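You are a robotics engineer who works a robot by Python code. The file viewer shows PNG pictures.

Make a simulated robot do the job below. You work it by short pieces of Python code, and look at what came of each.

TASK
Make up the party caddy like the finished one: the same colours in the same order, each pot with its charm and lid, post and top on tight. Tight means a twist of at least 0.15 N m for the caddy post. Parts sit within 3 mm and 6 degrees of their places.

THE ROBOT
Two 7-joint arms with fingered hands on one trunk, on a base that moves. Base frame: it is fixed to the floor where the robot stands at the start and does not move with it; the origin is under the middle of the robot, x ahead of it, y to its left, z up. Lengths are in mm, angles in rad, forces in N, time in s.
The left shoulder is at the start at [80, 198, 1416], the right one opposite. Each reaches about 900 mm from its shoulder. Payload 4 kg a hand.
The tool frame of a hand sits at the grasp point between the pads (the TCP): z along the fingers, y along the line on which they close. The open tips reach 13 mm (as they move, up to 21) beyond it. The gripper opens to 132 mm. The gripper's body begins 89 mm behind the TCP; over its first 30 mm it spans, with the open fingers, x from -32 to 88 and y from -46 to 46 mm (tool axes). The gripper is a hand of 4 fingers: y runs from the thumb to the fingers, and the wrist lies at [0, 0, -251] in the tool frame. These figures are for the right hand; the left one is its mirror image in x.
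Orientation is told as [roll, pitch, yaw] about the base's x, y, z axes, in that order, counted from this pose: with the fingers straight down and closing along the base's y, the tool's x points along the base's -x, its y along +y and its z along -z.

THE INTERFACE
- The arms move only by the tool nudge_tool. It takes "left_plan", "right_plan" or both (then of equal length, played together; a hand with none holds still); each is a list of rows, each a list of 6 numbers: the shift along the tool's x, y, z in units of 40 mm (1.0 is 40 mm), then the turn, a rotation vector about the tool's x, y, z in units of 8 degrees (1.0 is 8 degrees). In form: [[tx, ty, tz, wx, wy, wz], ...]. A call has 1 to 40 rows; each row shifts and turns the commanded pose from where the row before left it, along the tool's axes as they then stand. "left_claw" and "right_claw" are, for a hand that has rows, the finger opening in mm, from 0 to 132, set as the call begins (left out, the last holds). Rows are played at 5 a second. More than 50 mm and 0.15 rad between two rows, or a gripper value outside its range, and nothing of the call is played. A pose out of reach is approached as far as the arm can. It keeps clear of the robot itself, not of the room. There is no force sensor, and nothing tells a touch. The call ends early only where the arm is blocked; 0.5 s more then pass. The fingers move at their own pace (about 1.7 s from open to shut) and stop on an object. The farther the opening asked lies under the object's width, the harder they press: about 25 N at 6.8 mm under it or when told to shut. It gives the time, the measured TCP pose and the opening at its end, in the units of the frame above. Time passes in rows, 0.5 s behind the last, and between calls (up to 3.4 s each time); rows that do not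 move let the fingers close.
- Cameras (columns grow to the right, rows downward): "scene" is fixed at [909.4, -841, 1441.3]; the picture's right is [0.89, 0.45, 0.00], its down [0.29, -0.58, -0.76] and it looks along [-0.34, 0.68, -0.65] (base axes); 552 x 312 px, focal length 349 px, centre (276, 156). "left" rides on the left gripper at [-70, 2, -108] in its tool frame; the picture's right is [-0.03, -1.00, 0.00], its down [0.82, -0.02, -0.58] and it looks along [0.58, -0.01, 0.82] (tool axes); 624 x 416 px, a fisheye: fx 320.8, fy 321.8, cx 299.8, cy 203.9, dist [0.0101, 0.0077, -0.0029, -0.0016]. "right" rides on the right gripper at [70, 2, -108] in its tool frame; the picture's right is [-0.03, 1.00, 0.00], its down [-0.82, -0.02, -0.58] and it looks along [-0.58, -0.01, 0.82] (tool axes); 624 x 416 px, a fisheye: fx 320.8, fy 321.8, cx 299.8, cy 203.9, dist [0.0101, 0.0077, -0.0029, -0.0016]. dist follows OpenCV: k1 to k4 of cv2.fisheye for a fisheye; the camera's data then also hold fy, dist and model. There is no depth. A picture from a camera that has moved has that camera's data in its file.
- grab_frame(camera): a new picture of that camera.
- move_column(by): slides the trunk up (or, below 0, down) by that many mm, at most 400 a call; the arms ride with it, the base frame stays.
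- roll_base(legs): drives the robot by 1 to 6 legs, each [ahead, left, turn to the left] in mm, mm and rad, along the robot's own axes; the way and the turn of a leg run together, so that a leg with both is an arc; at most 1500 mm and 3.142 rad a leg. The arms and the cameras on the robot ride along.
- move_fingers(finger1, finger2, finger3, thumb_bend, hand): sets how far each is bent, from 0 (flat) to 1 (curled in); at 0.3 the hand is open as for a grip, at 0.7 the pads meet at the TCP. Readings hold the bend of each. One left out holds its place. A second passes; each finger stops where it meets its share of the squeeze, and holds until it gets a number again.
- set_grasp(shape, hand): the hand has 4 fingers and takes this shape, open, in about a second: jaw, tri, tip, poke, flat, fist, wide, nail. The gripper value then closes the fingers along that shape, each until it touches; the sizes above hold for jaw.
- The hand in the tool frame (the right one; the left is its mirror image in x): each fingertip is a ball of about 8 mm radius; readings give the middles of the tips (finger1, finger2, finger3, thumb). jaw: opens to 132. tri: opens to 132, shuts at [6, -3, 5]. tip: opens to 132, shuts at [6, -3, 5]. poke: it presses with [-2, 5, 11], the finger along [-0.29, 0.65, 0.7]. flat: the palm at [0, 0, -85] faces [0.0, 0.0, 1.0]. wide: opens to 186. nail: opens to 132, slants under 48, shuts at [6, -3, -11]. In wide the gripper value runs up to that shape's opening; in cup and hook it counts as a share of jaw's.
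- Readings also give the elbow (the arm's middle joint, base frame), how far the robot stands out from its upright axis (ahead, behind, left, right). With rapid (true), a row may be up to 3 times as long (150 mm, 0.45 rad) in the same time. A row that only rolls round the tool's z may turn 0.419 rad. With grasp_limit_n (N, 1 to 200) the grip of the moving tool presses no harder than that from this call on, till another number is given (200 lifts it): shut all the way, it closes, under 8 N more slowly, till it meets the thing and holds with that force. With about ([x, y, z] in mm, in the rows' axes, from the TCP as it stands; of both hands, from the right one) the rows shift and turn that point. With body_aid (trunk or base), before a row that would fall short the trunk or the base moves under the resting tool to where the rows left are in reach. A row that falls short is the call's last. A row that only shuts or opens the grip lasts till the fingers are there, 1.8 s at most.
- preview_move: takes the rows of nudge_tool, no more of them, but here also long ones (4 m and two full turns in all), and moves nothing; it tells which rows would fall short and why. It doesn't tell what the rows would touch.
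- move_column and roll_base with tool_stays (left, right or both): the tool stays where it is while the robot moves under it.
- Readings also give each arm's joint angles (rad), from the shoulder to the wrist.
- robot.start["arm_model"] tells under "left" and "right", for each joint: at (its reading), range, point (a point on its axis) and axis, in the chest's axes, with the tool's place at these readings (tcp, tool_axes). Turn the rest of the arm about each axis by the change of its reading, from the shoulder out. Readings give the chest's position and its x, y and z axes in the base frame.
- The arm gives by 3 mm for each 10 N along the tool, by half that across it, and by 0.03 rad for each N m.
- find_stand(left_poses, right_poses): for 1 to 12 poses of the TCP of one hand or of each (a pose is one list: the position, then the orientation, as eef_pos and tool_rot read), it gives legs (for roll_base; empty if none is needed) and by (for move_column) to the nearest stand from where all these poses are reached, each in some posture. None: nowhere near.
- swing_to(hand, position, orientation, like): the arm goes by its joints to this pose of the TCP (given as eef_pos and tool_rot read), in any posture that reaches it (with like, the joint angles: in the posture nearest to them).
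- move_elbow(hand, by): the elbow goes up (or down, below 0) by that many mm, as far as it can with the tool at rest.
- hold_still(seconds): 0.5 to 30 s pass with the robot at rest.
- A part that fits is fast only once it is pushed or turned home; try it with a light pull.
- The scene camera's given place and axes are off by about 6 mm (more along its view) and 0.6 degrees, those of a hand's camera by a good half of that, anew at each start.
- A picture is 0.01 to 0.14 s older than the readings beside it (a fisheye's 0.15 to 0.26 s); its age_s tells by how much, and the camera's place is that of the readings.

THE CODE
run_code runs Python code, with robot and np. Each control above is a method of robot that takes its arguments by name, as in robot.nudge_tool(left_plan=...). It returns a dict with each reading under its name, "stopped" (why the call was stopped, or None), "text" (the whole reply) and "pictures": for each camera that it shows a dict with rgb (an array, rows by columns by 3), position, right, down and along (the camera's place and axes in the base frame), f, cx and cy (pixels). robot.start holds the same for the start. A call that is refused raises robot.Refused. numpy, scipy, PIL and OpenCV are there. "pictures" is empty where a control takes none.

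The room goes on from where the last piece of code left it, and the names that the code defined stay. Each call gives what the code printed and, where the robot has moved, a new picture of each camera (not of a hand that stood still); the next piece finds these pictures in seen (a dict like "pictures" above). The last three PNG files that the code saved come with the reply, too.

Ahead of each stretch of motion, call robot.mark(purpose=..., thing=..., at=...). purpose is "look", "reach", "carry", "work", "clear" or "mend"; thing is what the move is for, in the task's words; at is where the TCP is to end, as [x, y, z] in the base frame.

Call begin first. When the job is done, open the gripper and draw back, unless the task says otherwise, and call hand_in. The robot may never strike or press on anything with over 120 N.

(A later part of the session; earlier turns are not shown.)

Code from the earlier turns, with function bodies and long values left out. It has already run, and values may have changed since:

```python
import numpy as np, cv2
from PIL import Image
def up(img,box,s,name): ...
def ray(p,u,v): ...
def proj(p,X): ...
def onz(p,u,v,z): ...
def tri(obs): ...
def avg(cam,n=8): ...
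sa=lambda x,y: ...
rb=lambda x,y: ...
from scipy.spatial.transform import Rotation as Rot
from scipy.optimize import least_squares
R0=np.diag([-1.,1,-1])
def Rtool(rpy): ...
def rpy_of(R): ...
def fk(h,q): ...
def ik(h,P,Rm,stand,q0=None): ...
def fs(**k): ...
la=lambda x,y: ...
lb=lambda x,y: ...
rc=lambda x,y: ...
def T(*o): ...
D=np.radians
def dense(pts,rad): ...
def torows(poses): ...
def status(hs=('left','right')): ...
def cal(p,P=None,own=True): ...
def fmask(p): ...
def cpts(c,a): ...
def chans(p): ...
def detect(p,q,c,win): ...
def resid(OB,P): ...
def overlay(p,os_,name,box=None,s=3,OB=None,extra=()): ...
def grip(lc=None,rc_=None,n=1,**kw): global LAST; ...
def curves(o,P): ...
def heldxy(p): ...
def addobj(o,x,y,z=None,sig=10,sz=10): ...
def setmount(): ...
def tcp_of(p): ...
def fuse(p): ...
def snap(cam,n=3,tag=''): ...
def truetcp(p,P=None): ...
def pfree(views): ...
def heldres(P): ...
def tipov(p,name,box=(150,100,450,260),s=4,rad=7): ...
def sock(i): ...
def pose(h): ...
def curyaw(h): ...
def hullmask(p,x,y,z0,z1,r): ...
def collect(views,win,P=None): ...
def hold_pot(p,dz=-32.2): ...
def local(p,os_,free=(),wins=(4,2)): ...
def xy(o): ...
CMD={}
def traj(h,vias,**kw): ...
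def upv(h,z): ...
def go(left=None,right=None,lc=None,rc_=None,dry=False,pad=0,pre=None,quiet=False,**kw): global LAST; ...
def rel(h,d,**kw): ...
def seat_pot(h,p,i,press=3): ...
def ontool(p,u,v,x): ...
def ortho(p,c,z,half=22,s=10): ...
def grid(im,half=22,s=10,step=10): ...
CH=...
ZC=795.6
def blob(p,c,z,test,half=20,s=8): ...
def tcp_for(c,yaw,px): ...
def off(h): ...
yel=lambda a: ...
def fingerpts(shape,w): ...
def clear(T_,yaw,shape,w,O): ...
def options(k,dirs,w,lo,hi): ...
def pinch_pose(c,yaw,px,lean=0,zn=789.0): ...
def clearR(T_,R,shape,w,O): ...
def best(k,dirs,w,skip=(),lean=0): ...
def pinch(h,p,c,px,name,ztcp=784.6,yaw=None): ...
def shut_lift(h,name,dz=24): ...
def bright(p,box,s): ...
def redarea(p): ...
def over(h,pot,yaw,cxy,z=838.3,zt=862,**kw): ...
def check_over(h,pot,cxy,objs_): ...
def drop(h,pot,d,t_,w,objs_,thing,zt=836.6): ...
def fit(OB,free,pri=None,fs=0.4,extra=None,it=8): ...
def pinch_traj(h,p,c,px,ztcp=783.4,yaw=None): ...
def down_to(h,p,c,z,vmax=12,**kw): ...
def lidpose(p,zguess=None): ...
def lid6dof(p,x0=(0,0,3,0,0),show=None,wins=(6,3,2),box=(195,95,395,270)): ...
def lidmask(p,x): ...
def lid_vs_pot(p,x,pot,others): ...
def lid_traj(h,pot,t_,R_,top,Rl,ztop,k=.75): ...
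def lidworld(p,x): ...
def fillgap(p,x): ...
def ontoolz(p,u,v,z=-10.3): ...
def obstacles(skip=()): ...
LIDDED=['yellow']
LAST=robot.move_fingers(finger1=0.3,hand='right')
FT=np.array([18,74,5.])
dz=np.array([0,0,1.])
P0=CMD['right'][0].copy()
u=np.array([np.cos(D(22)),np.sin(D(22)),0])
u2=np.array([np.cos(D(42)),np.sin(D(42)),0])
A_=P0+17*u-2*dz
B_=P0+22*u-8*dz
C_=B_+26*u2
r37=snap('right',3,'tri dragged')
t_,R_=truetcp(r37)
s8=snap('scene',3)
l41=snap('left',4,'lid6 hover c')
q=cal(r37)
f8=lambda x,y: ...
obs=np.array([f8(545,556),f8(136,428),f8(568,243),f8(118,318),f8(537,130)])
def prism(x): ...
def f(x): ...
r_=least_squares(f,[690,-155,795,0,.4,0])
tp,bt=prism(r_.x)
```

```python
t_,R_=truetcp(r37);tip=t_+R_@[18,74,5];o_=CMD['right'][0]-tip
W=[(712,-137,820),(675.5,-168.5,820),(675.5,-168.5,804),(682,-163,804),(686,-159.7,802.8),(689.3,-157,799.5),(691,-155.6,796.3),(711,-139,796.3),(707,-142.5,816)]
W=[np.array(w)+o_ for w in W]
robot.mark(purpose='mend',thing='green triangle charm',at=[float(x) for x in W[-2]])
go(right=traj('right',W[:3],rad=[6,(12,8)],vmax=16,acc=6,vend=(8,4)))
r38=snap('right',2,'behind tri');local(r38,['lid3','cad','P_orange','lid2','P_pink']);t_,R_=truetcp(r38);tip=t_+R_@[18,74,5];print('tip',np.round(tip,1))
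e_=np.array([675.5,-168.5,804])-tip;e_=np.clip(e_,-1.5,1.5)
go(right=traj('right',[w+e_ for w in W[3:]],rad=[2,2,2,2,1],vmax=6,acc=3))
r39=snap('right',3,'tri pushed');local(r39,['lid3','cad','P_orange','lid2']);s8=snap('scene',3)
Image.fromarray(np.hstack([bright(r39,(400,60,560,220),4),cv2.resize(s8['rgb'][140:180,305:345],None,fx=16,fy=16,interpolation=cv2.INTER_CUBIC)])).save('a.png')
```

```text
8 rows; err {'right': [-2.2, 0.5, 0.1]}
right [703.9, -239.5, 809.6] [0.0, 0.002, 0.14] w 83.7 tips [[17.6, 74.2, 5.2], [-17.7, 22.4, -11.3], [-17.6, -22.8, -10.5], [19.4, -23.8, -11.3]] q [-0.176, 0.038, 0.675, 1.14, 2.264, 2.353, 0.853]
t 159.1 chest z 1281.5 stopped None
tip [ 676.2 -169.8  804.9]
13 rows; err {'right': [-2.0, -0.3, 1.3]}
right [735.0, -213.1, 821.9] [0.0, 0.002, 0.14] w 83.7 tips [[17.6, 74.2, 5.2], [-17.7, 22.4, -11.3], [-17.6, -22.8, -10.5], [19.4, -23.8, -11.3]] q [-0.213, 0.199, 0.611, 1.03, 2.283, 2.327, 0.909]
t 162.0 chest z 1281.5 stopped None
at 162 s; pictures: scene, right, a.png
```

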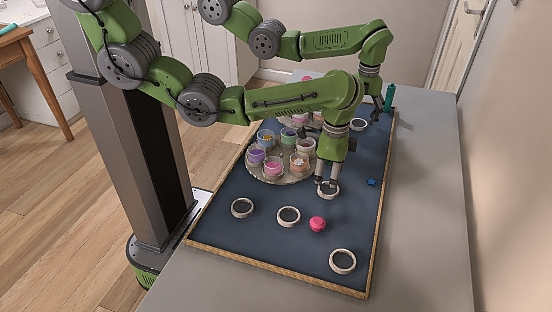

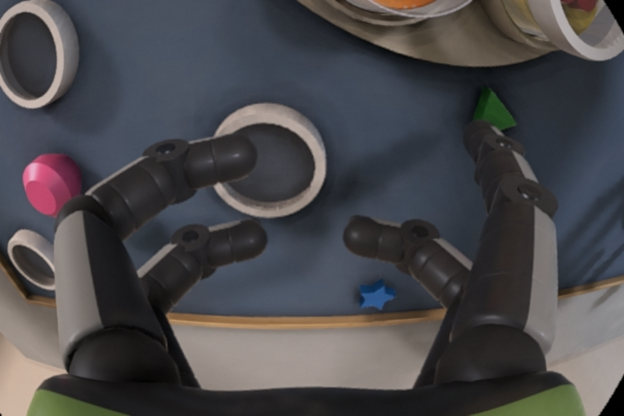

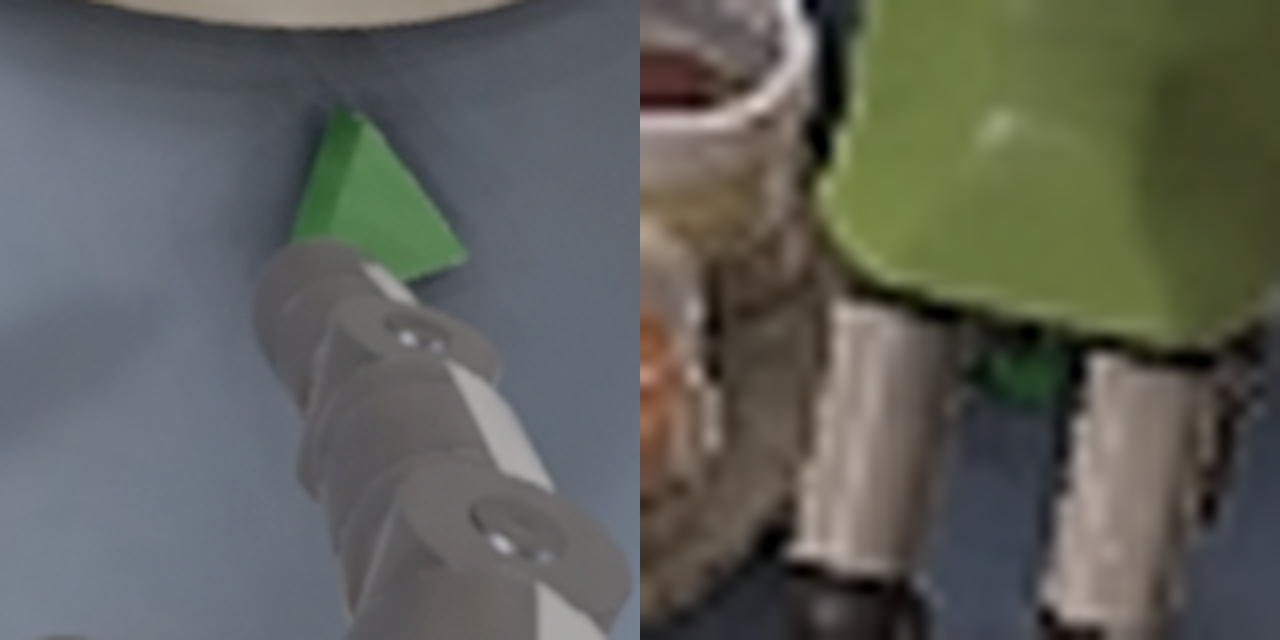

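```python
q=cal(r39);f4=lambda x,y:(400+(x+.5)/4-.5,60+(y+.5)/4-.5)
v1=onz(q,*f4(358,111),ZC)[:2];v2=onz(q,*f4(468,259),ZC)[:2];e_=v2-v1;print(v1,v2,np.linalg.norm(e_))
v3=v1+np.array([[.5,.866],[-.866,.5]])@e_;ctr=(v1+v2+v3)/3;CH['tri']=ctr;print(v3,ctr)
angs=[np.degrees(np.arctan2(*(v-ctr)[::-1])) for v in(v1,v2,v3)];print(np.round(angs))
for a in angs:
    for nm,ax,c,w in(('two sides',a+90,ctr+3*np.array([np.cos(D(a)),np.sin(D(a))]),28),('vertex',a,ctr+3.6*np.array([np.cos(D(a)),np.sin(D(a))]),32)):
        yw=(ax-90+60)%180-60
        print(nm,round(a),round(yw),[(px,clearR(*pinch_pose(c,D(yw),px),'nail',w,obstacles(['tri']))) for px in(18,-18)])
```

```text
[ 686.69800094 -131.97601706] [ 700.50072173 -108.39896106] 27.32018797272123
[ 714.01709183 -132.14064526] [ 700.4052715  -124.17187446]
[-150.   90.  -30.]
two sides -150 30 [(18, (12.6, 'plate')), (-18, (-17.9, 'syellow'))]
vertex -150 120 [(18, (-30.4, 'yellow')), (-18, (-11.7, 'orange'))]
two sides 90 90 [(18, (-21.6, 'yellow')), (-18, (-21.6, 'yellow'))]
vertex 90 0 [(18, (10.2, 'plate')), (-18, (-9.8, 'orange'))]
two sides -30 -30 [(18, (-2.4, 'plate')), (-18, (-13.7, 'syellow'))]
vertex -30 60 [(18, (-2.3, 'yellow')), (-18, (-26.9, 'yellow'))]
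at 162 s; pictures: none, as the robot has not moved
```

```python
def finger_to(Q,z,yaw,roll=D(2),zt=866,r0=(22,25)):
    R=Rot.from_euler('z',yaw).as_matrix()@Rot.from_euler('x',-roll).as_matrix()@R0;e=rpy_of(R)
    T_=np.r_[Q,z]-R@FT+[1.2,-.5,0];assert (R@[0,74,0])[2]<0
    return traj('right',[upv('right',zt),[T_[0],T_[1],zt],T_],yaw=e[2],tilt=e[:2],rad=[r0,(25,12)],rot=(15,-15),vmax=36,acc=10),T_
Q=xy('P_green')+[-.2,10]
tr_,T_=finger_to(Q,846,D(-22));robot.mark(purpose='mend',thing='purple diamond charm',at=[float(x) for x in T_-[0,0,14]])
go(right=tr_)
r40=snap('right',3,'finger over diamond')
OBJ=['cad','P_blue','P_purple','P_pink','P_green','ref']
OB=local(r40,OBJ);t_,R_=truetcp(r40);tip=t_+R_@FT;print('tip',np.round(tip,1),'want',Q,'others',np.round([t_+R_@f for f in LAST['right_fingertips'][1:]],1))
Image.fromarray(np.hstack([tipov(r40,None,(400,60,560,220),4),grid(ortho(r40,xy('P_green'),825.8,32,10),32,10,10)])).save('a.png')
```

```text
10 rows; err {'right': [-0.5, 1.0, -0.6]}
right [557.4, -163.9, 853.0] [-0.036, 0.0, -0.381] w 83.7 tips [[17.6, 74.2, 5.2], [-17.7, 22.4, -11.3], [-17.6, -22.8, -10.5], [19.4, -23.8, -11.3]] q [-0.531, -0.344, 0.916, 1.461, 1.831, 2.855, 1.306]
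t 164.4 chest z 1281.5 stopped None
tip [566.9 -88.9 847.3] want [567.6352315  -89.27631219] others [[ 581.  -149.5  865.5]
 [ 564.1 -191.4  866.4]
 [ 529.4 -178.5  867.1]]
at 164 s; pictures: scene, right, a.png
```

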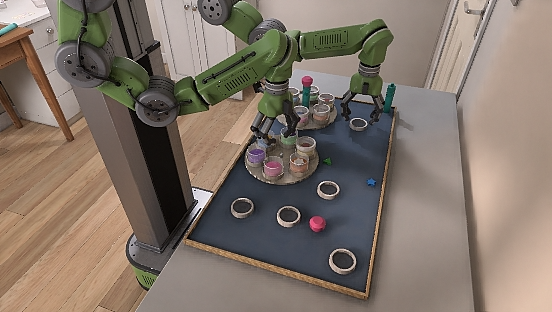

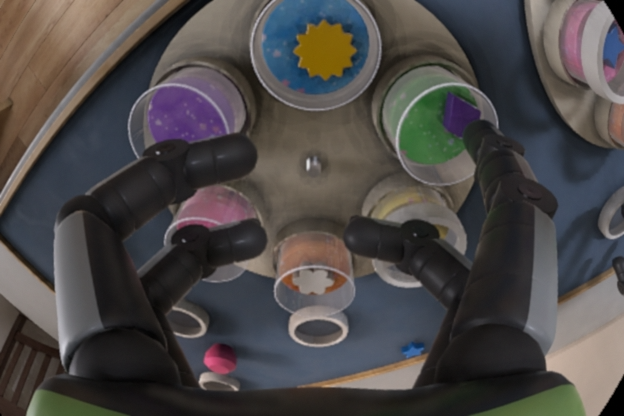

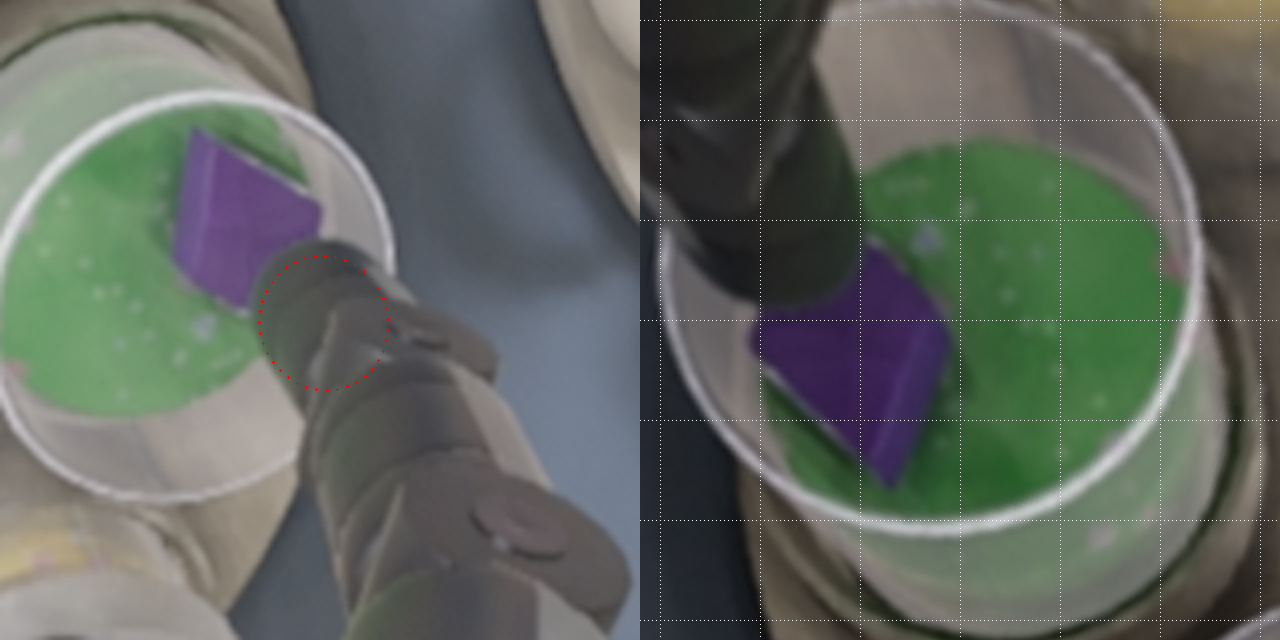

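```python
def slide(Q,tip,dv,thing,press=1.7,extra=2.2):
    P0=CMD['right'][0].copy();A_=P0+np.r_[np.array(Q)-tip[:2],833.1-press-tip[2]];dv=np.array(dv,float);B_=A_+np.r_[dv*(1+extra/np.linalg.norm(dv)),0]
    robot.mark(purpose='mend',thing=thing,at=[float(x) for x in B_])
    go(right=traj('right',[[A_[0],A_[1],P0[2]-4],A_,B_],tilt=CMD['right'][1][:2],rad=[2,.7],vmax=5,acc=3))
def look_pot(pot,OBJ,name='a.png'):
    p=snap('right',3,'slid '+pot);local(p,OBJ);t_,R_=truetcp(p);tip=t_+R_@FT;print('tip rel pot',np.round(tip-[*xy('P_'+pot),0],1))
    Image.fromarray(np.hstack([bright(p,(400,60,560,220),4),grid(ortho(p,xy('P_'+pot),825.8,32,10),32,10,10)])).save(name);return p,tip
slide(xy('P_green')+[-.5,10.5],tip,(0.5,-12),'purple diamond charm')
p,tip=look_pot('green',OBJ)
```

```text
7 rows; err {'right': [-1.1, -1.0, 1.2]}
right [557.8, -180.0, 838.9] [-0.026, 0.003, -0.378] w 82.1 tips [[17.3, 72.8, 5.4], [-17.7, 22.4, -11.3], [-17.6, -22.8, -10.5], [19.4, -23.8, -11.3]] q [-0.489, -0.398, 0.934, 1.44, 2.011, 2.66, 1.442]
t 166.3 chest z 1287.1 stopped None
tip rel pot [ 3.000e-01 -5.000e+00  8.333e+02]
at 166 s; pictures: scene, right, a.png
```

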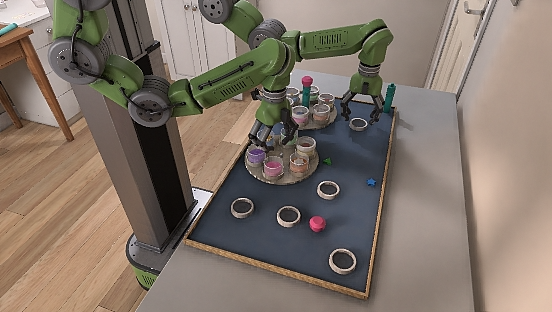

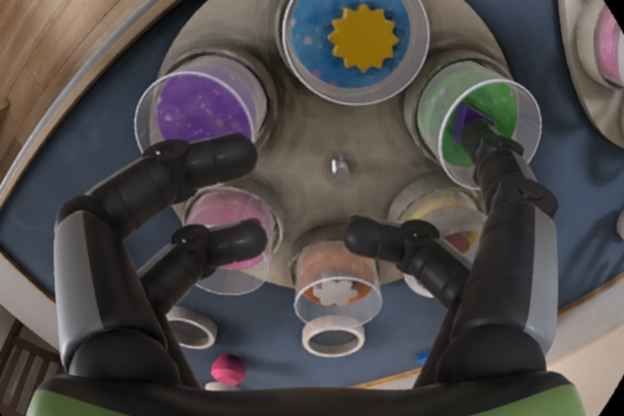

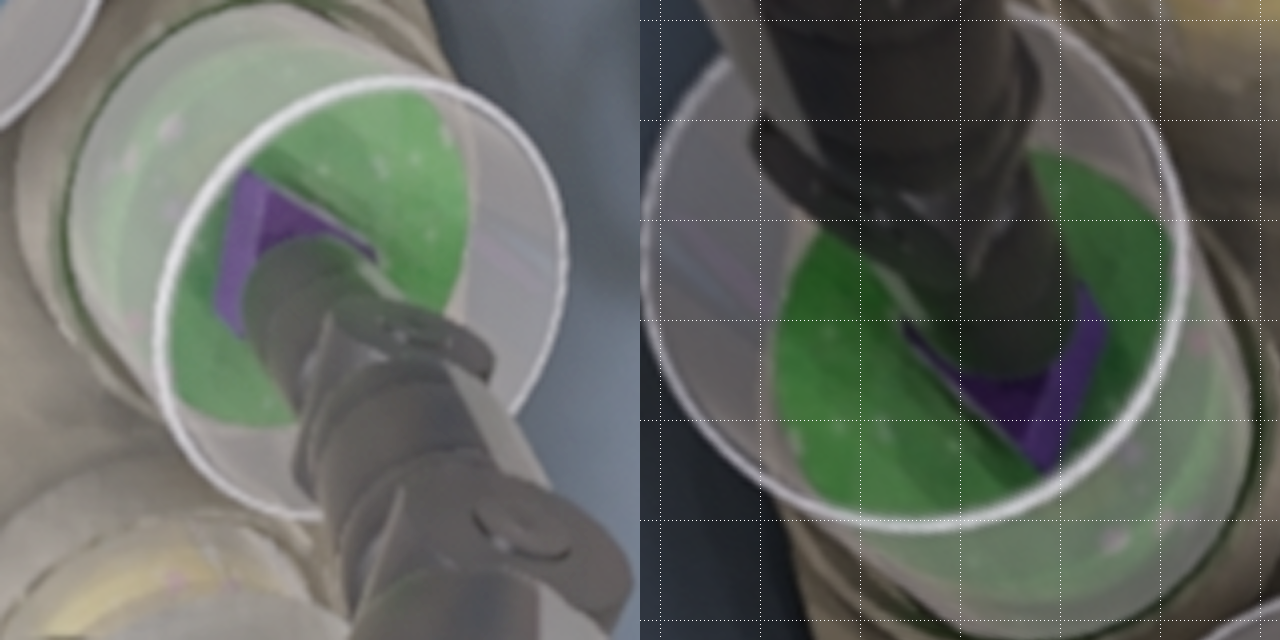

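```python
robot.mark(purpose='mend',thing='purple diamond charm',at=[float(x) for x in CMD['right'][0]+[-.5,3.4,0]])
go(right=rel('right',[-.5,3.4,0],vmax=3,acc=3),quiet=True)
Q=xy('P_blue')+[3.4,2.9]
tr_,T_=finger_to(Q,846,D(12),zt=858,r0=(8,15));robot.mark(purpose='mend',thing='yellow sun charm',at=[float(x) for x in T_-[0,0,14]])
go(right=tr_)
r41=snap('right',3,'finger over sun')
OBJ=['cad','P_blue','P_purple','P_pink','P_green','ref']
OB=local(r41,OBJ);t_,R_=truetcp(r41);tip=t_+R_@FT;print('tip',np.round(tip,1),'want',Q)
Image.fromarray(np.hstack([grid(ortho(r41,xy('P_'+k),825.8,32,10),32,10,10) for k in('blue','green')])).save('a.png')
```

```text
8 rows; err {'right': [-2.0, 0.9, 1.2]}
right [548.2, -206.3, 854.8] [-0.033, 0.003, 0.214] w 83.6 tips [[18.2, 73.8, 4.9], [-17.7, 22.4, -11.3], [-17.6, -22.8, -10.5], [19.4, -23.8, -11.3]] q [-0.45, -0.625, 1.204, 1.377, 2.056, 2.585, 0.866]
t 169.3 chest z 1282.0 stopped None
tip [ 514.7 -137.8  848.2] want [ 516.09523779 -138.32214956]
at 169 s; pictures: scene, right, a.png
```

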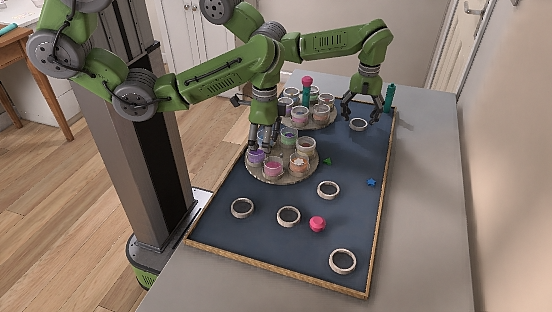

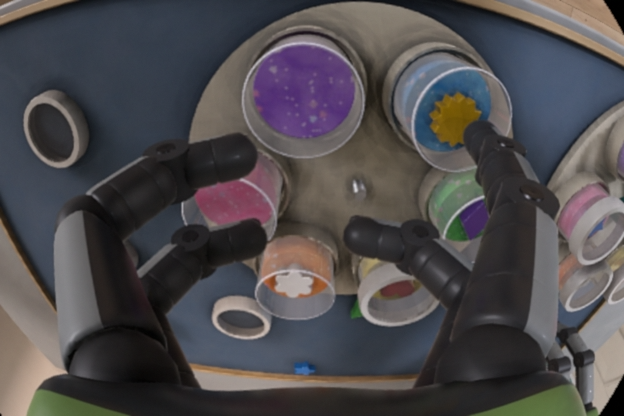

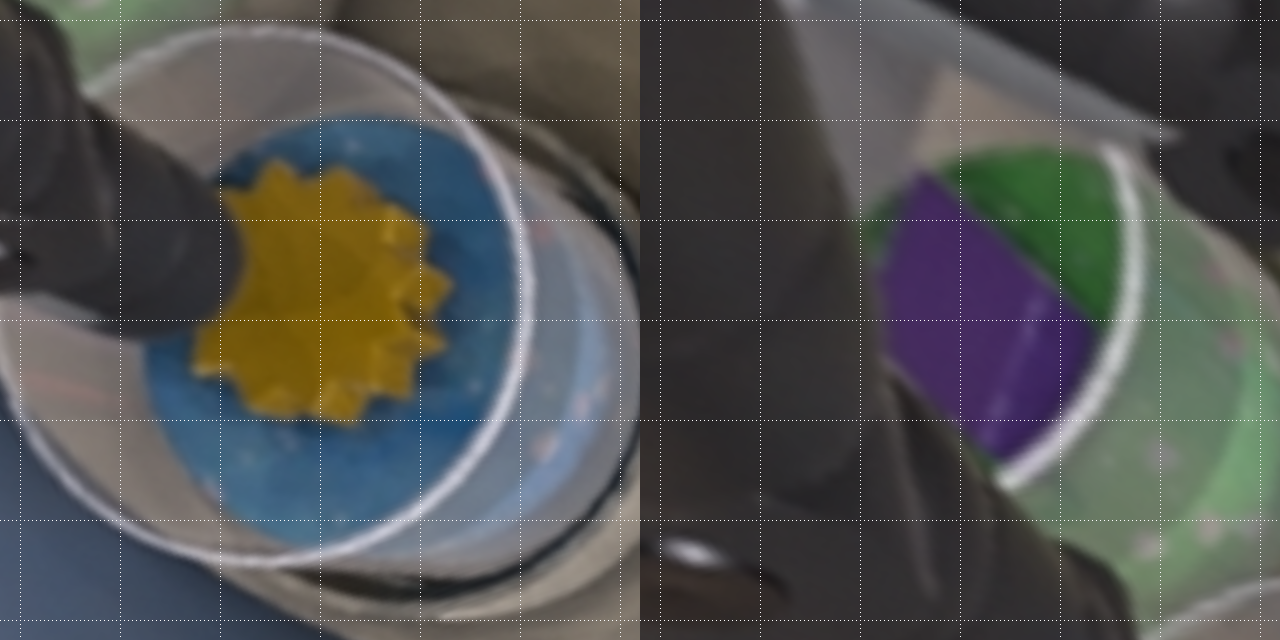

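```python
slide(Q,tip,(-3.4,-2.9),'yellow sun charm',extra=0.3)
p,tip=look_pot('blue',OBJ)
```

```text
5 rows; err {'right': [-1.8, 0.3, 2.8]}
right [546.2, -210.6, 839.6] [-0.025, 0.002, 0.213] w 85.4 tips [[19.0, 76.2, 4.5], [-17.7, 22.4, -11.3], [-17.6, -22.8, -10.5], [19.4, -23.8, -11.3]] q [-0.436, -0.611, 1.127, 1.417, 2.11, 2.527, 0.906]
t 170.7 chest z 1282.1 stopped None
tip rel pot [ 5.000e-01 -1.000e+00  8.319e+02]
at 171 s; pictures: scene, right, a.png
```

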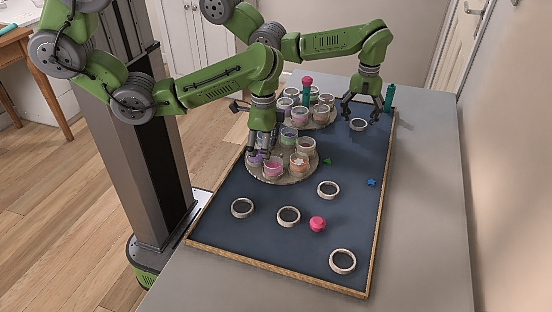

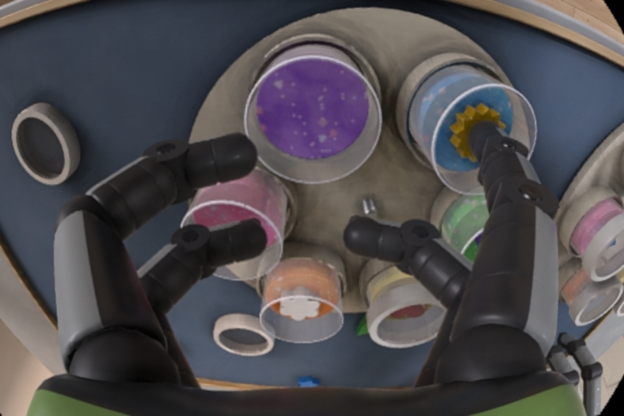

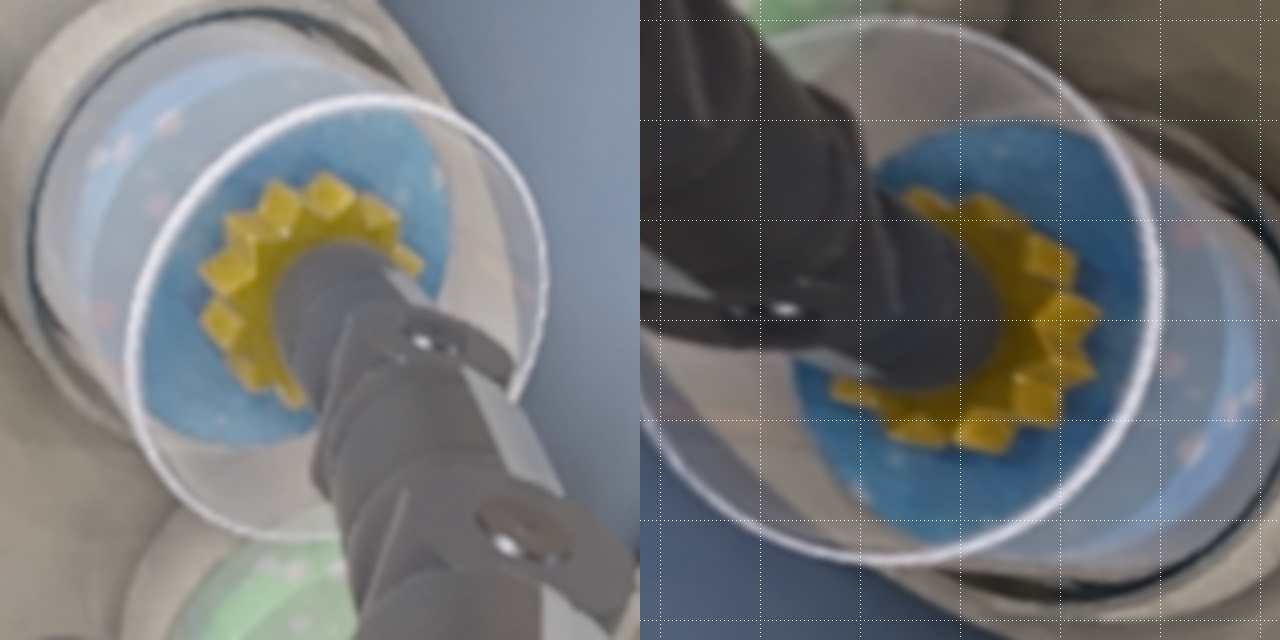

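```python
P0=CMD['right'][0].copy()
robot.mark(purpose='mend',thing='yellow sun charm',at=[float(x) for x in P0+[-.3,-1.5,0]])
go(right=traj('right',[P0+[-.3,-1.6,0],P0+[-.3,-1.6,24]],tilt=CMD['right'][1][:2],rad=.3,vmax=12,acc=5,vstart=(3,2)),quiet=True)
r42=snap('right',3,'sun after');local(r42,OBJ)
a=-150;c=CH['tri']+2*np.array([np.cos(D(a)),np.sin(D(a))]);yw=D(30);t=tcp_for(c,yw,18)
robot.mark(purpose='mend',thing='green triangle charm',at=[*t,785])
go(right=traj('right',[[*t,862],[*t,826]],yaw=yw,rad=[(16,20)],rot=(0,-30),vmax=36,acc=11),rc_=30)
print(LAST['right_shape'])
r43=snap('right',3,'tri hover 2');local(r43,['lid3','cad','P_orange','lid6','ref']);t_,R_=truetcp(r43);print('pinch',np.round(t_+R_@[18,0,-11],1),c)
Image.fromarray(np.hstack([grid(ortho(r42,xy('P_blue'),825.8,30,8),30,8,10),grid(ortho(r43,CH['tri'],ZC,20,12),20,12,5)])).save('a.png')
```

```text
9 rows; err {'right': [-1.0, 0.4, -1.0]}
right [713.3, -115.8, 825.0] [-0.001, 0.003, 0.524] w 28.2 tips [[18.5, 23.1, -11.2], [-17.7, 22.4, -11.3], [-17.6, -22.8, -10.5], [19.4, -23.8, -11.3]] q [-0.41, 0.25, 0.702, 0.824, 2.351, 2.222, 0.789]
t 174.3 chest z 1281.5 stopped None
nail
pinch [ 696.5 -124.6  836.3] [ 698.67322069 -125.17187446]
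at 174 s; pictures: scene, right, a.png
```

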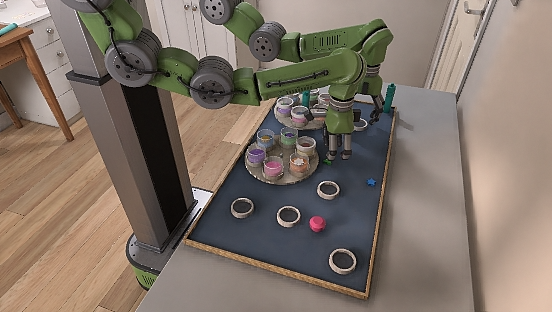

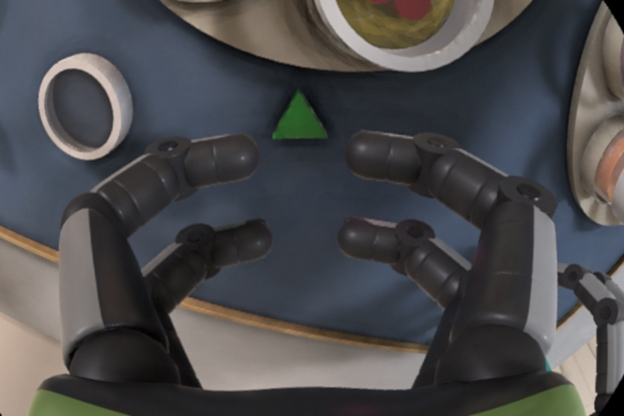

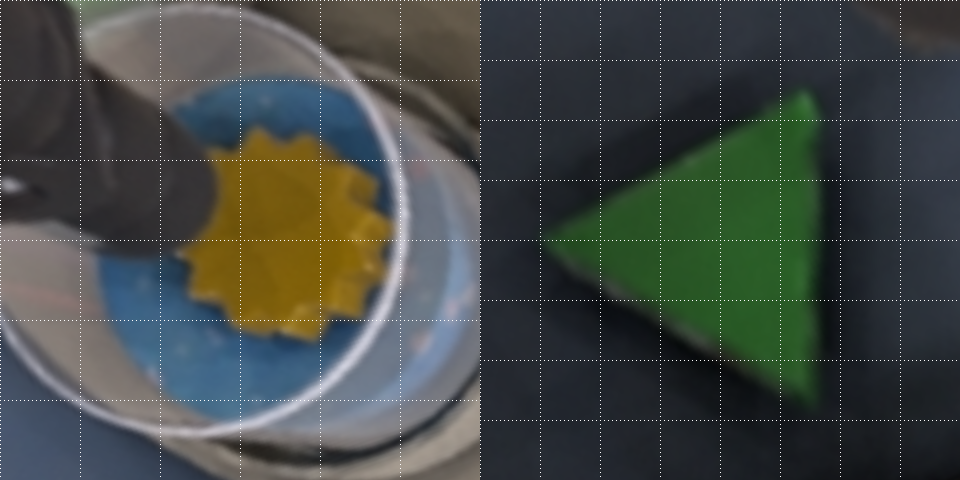

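```python
CH['tri']=np.array([699.9,-124.1]);yw=D(29.7);c=CH['tri']-1.0*np.array([np.cos(yw),np.sin(yw)])
robot.mark(purpose='mend',thing='green triangle charm',at=[*tcp_for(c,yw,18),785])
go(right=pinch_traj('right',r43,c,18,ztcp=783.4,yaw=yw))
r44=snap('right',3,'tri down 2');local(r44,['lid3','cad','ref']);t_,R_=truetcp(r44);print('pinch',np.round(t_+R_@[18,0,-11],1),c)
grip(rc_=4,n=7,grasp_limit_n=5)
r45=snap('right',3,'tri pinched 2')
Image.fromarray(np.hstack([tipov(p,None,(220,100,400,220),4) for p in(r44,r45)])).save('a.png')
```

```text
right shift [  2.6  -0.1 -41.8]
7 rows; err {'right': [-0.4, 0.7, 1.8]}
right [716.4, -115.5, 786.0] [-0.001, 0.002, 0.524] w 28.9 tips [[18.5, 23.1, -11.2], [-17.7, 22.4, -11.3], [-17.6, -22.8, -10.5], [19.4, -23.8, -11.3]] q [-0.407, 0.29, 0.578, 0.813, 2.44, 2.07, 0.876]
t 175.9 chest z 1281.5 stopped None
pinch [ 700.5 -124.7  796.7] [ 699.03136849 -124.59545867]
right [716.0, -115.3, 784.6] [-0.001, 0.002, 0.524] w 3.2 tips [[18.6, 7.1, -12.6], [-18.1, 7.9, -12.0], [-17.5, -8.0, -12.3], [18.5, -9.5, -12.0]] q [-0.407, 0.291, 0.576, 0.812, 2.442, 2.066, 0.88]
t 178.2 chest z 1281.5 stopped None
at 178 s; pictures: scene, right, a.png
```

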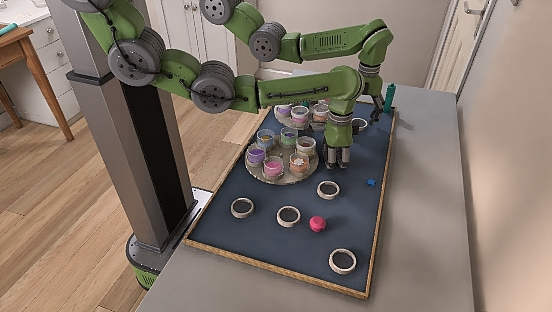

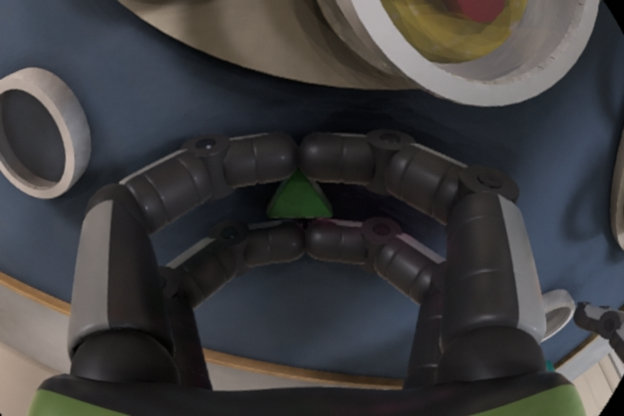

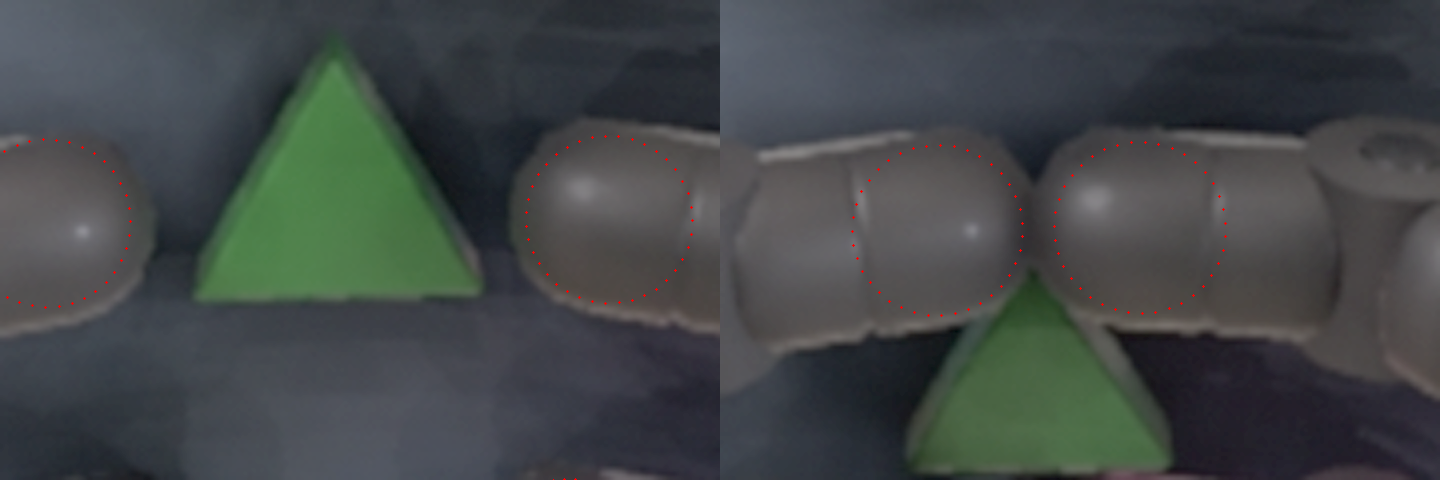

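```python
import inspect
print(CH, CMD, LIDDED)
Image.fromarray(bright(r45,(0,0,624,416),2)).save('a.png')
```

```text
{'tri': array([ 699.9, -124.1]), 'star': array([ 832.4, -149.5])} {'left': (array([725.82688773,  88.50133161, 826.        ]), array([0.        , 0.        , 1.74532925])), 'right': (array([ 716.838518  , -116.2455635 ,  784.18386843]), array([0.        , 0.        , 0.51836279]))} ['yellow']
at 178 s; pictures: a.png
```

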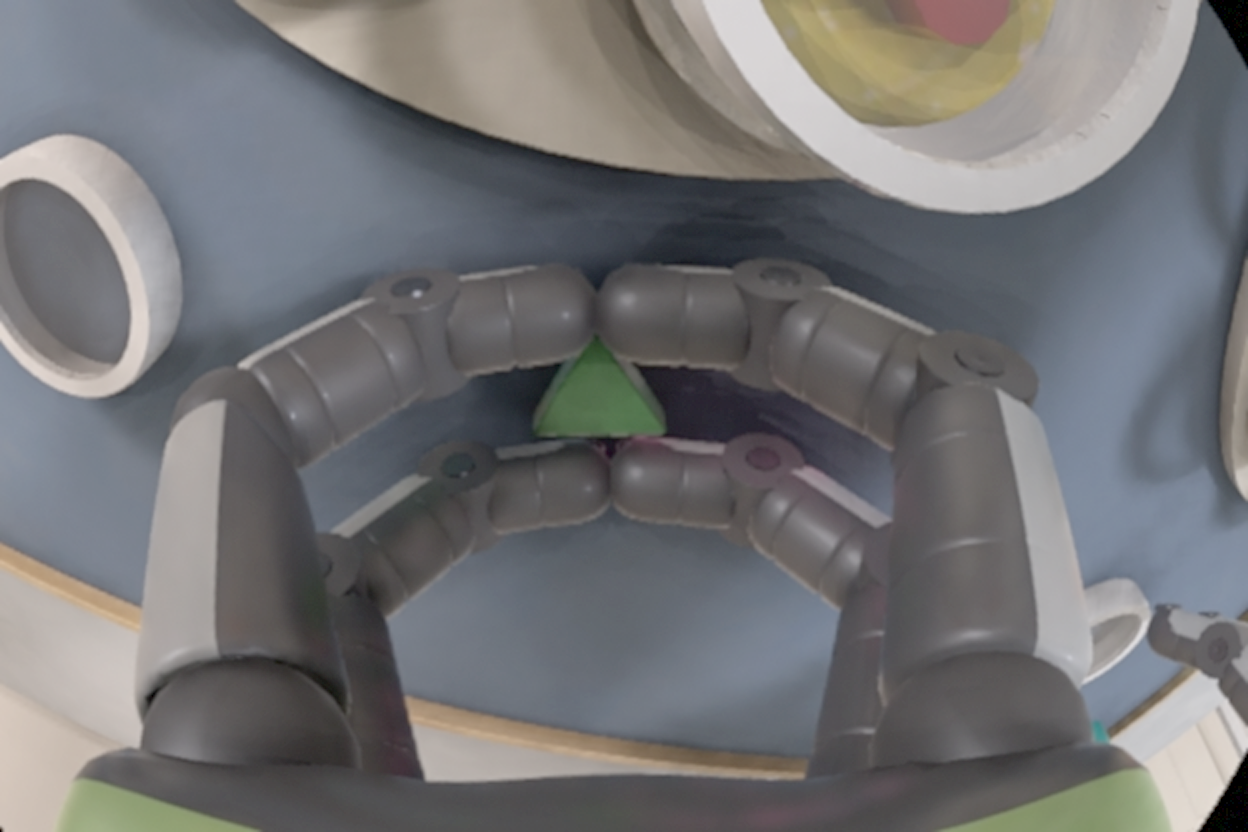

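```python
ims=[]
for n in range(25,33):
    p=globals()[f'r{n}'];r=p['r']
    print(n,p.get('tag'),r['time_s'],np.round(p['t'],1),np.round(rpy_of(p['R']),3),r['right_width'],r['right_fingertips'])
    im=bright(p,(220,90,380,270),3);cv2.putText(im,str(n),(5,25),0,.9,(255,255,0),2);ims.append(im)
Image.fromarray(np.vstack([np.hstack(ims[:4]),np.hstack(ims[4:])])).save('a.png')
for n in range(42,46):
    p=globals()[f'r{n}'];r=p['r']
    print(n,p.get('tag'),r['time_s'],np.round(p['t'],1),np.round(rpy_of(p['R']),3),r['right_width'],r['right_fingertips'])
```

```text
25 dia hover 126.1 [ 572.8 -324.6  812.5] [ 0.002 -0.002  1.762] 25.7 [[18.7, 20.3, -11.0], [-17.5, 19.7, -11.6], [-18.5, -20.9, -10.9], [18.7, -21.0, -10.0]]
26 dia down 127.6 [ 572.7 -322.4  785.3] [ 1.000e-03 -1.000e-03  1.738e+00] 26.1 [[17.3, 22.1, -11.5], [-17.5, 19.7, -11.6], [-18.5, -20.9, -10.9], [18.7, -21.0, -10.0]]
27 dia pinched 129.1 [ 573.3 -325.5  783.8] [ 0.002 -0.002  1.739] 12.7 [[17.8, 7.6, -13.5], [-18.3, 13.3, -12.0], [-17.7, -14.4, -11.4], [19.3, -13.0, -13.2]]
28 dia lifted 130.4 [ 573.7 -325.6  810.5] [ 2.00e-03 -1.00e-03  1.74e+00] 11.8 [[17.8, 7.6, -13.5], [-18.3, 13.3, -12.0], [-17.7, -14.4, -11.4], [19.3, -13.0, -13.2]]
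29 tri hover 137.7 [ 731.4 -142.2  812. ] [0.003 0.005 0.755] 32.5 [[17.9, 24.9, -10.6], [-17.6, 25.2, -11.7], [-18.1, -24.8, -11.3], [18.8, -24.6, -10.8]]
30 tri down 139.1 [ 732.  -140.4  784.6] [0.002 0.003 0.708] 32.2 [[17.9, 24.9, -10.6], [-18.8, 24.8, -11.5], [-18.3, -23.5, -10.6], [18.8, -24.6, -10.8]]
31 tri pinched 140.6 [ 732.1 -141.2  785.1] [0.001 0.006 0.708] 14.8 [[18.0, 15.3, -10.6], [-17.5, 9.6, -13.0], [-18.0, -8.7, -13.5], [18.5, -18.7, -11.0]]
32 tri lifted 142.0 [ 731.  -139.8  810.2] [0.003 0.004 0.709] 13.9 [[18.0, 15.3, -10.6], [-17.8, 9.5, -12.7], [-18.0, -8.7, -13.5], [18.5, -18.7, -11.0]]
42 sun after 172.0 [ 546.7 -213.   861.8] [-0.034  0.001  0.211] 83.3 [[18.5, 74.1, 4.6], [-17.7, 22.4, -11.3], [-17.6, -22.8, -10.5], [19.4, -23.8, -11.3]]
43 tri hover 2 174.3 [ 713.7 -115.2  825.8] [-0.002  0.003  0.524] 28.2 [[18.5, 23.1, -11.2], [-17.7, 22.4, -11.3], [-17.6, -22.8, -10.5], [19.4, -23.8, -11.3]]
44 tri down 2 175.9 [ 716.3 -115.4  786. ] [-0.002  0.001  0.524] 28.9 [[18.5, 23.1, -11.2], [-17.7, 22.4, -11.3], [-17.6, -22.8, -10.5], [19.4, -23.8, -11.3]]
45 tri pinched 2 178.2 [ 716.3 -115.1  785.3] [-0.002  0.001  0.524] 3.2 [[18.6, 7.1, -12.6], [-18.1, 7.9, -12.0], [-17.5, -8.0, -12.3], [18.5, -9.5, -12.0]]
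at 178 s; pictures: a.png
```

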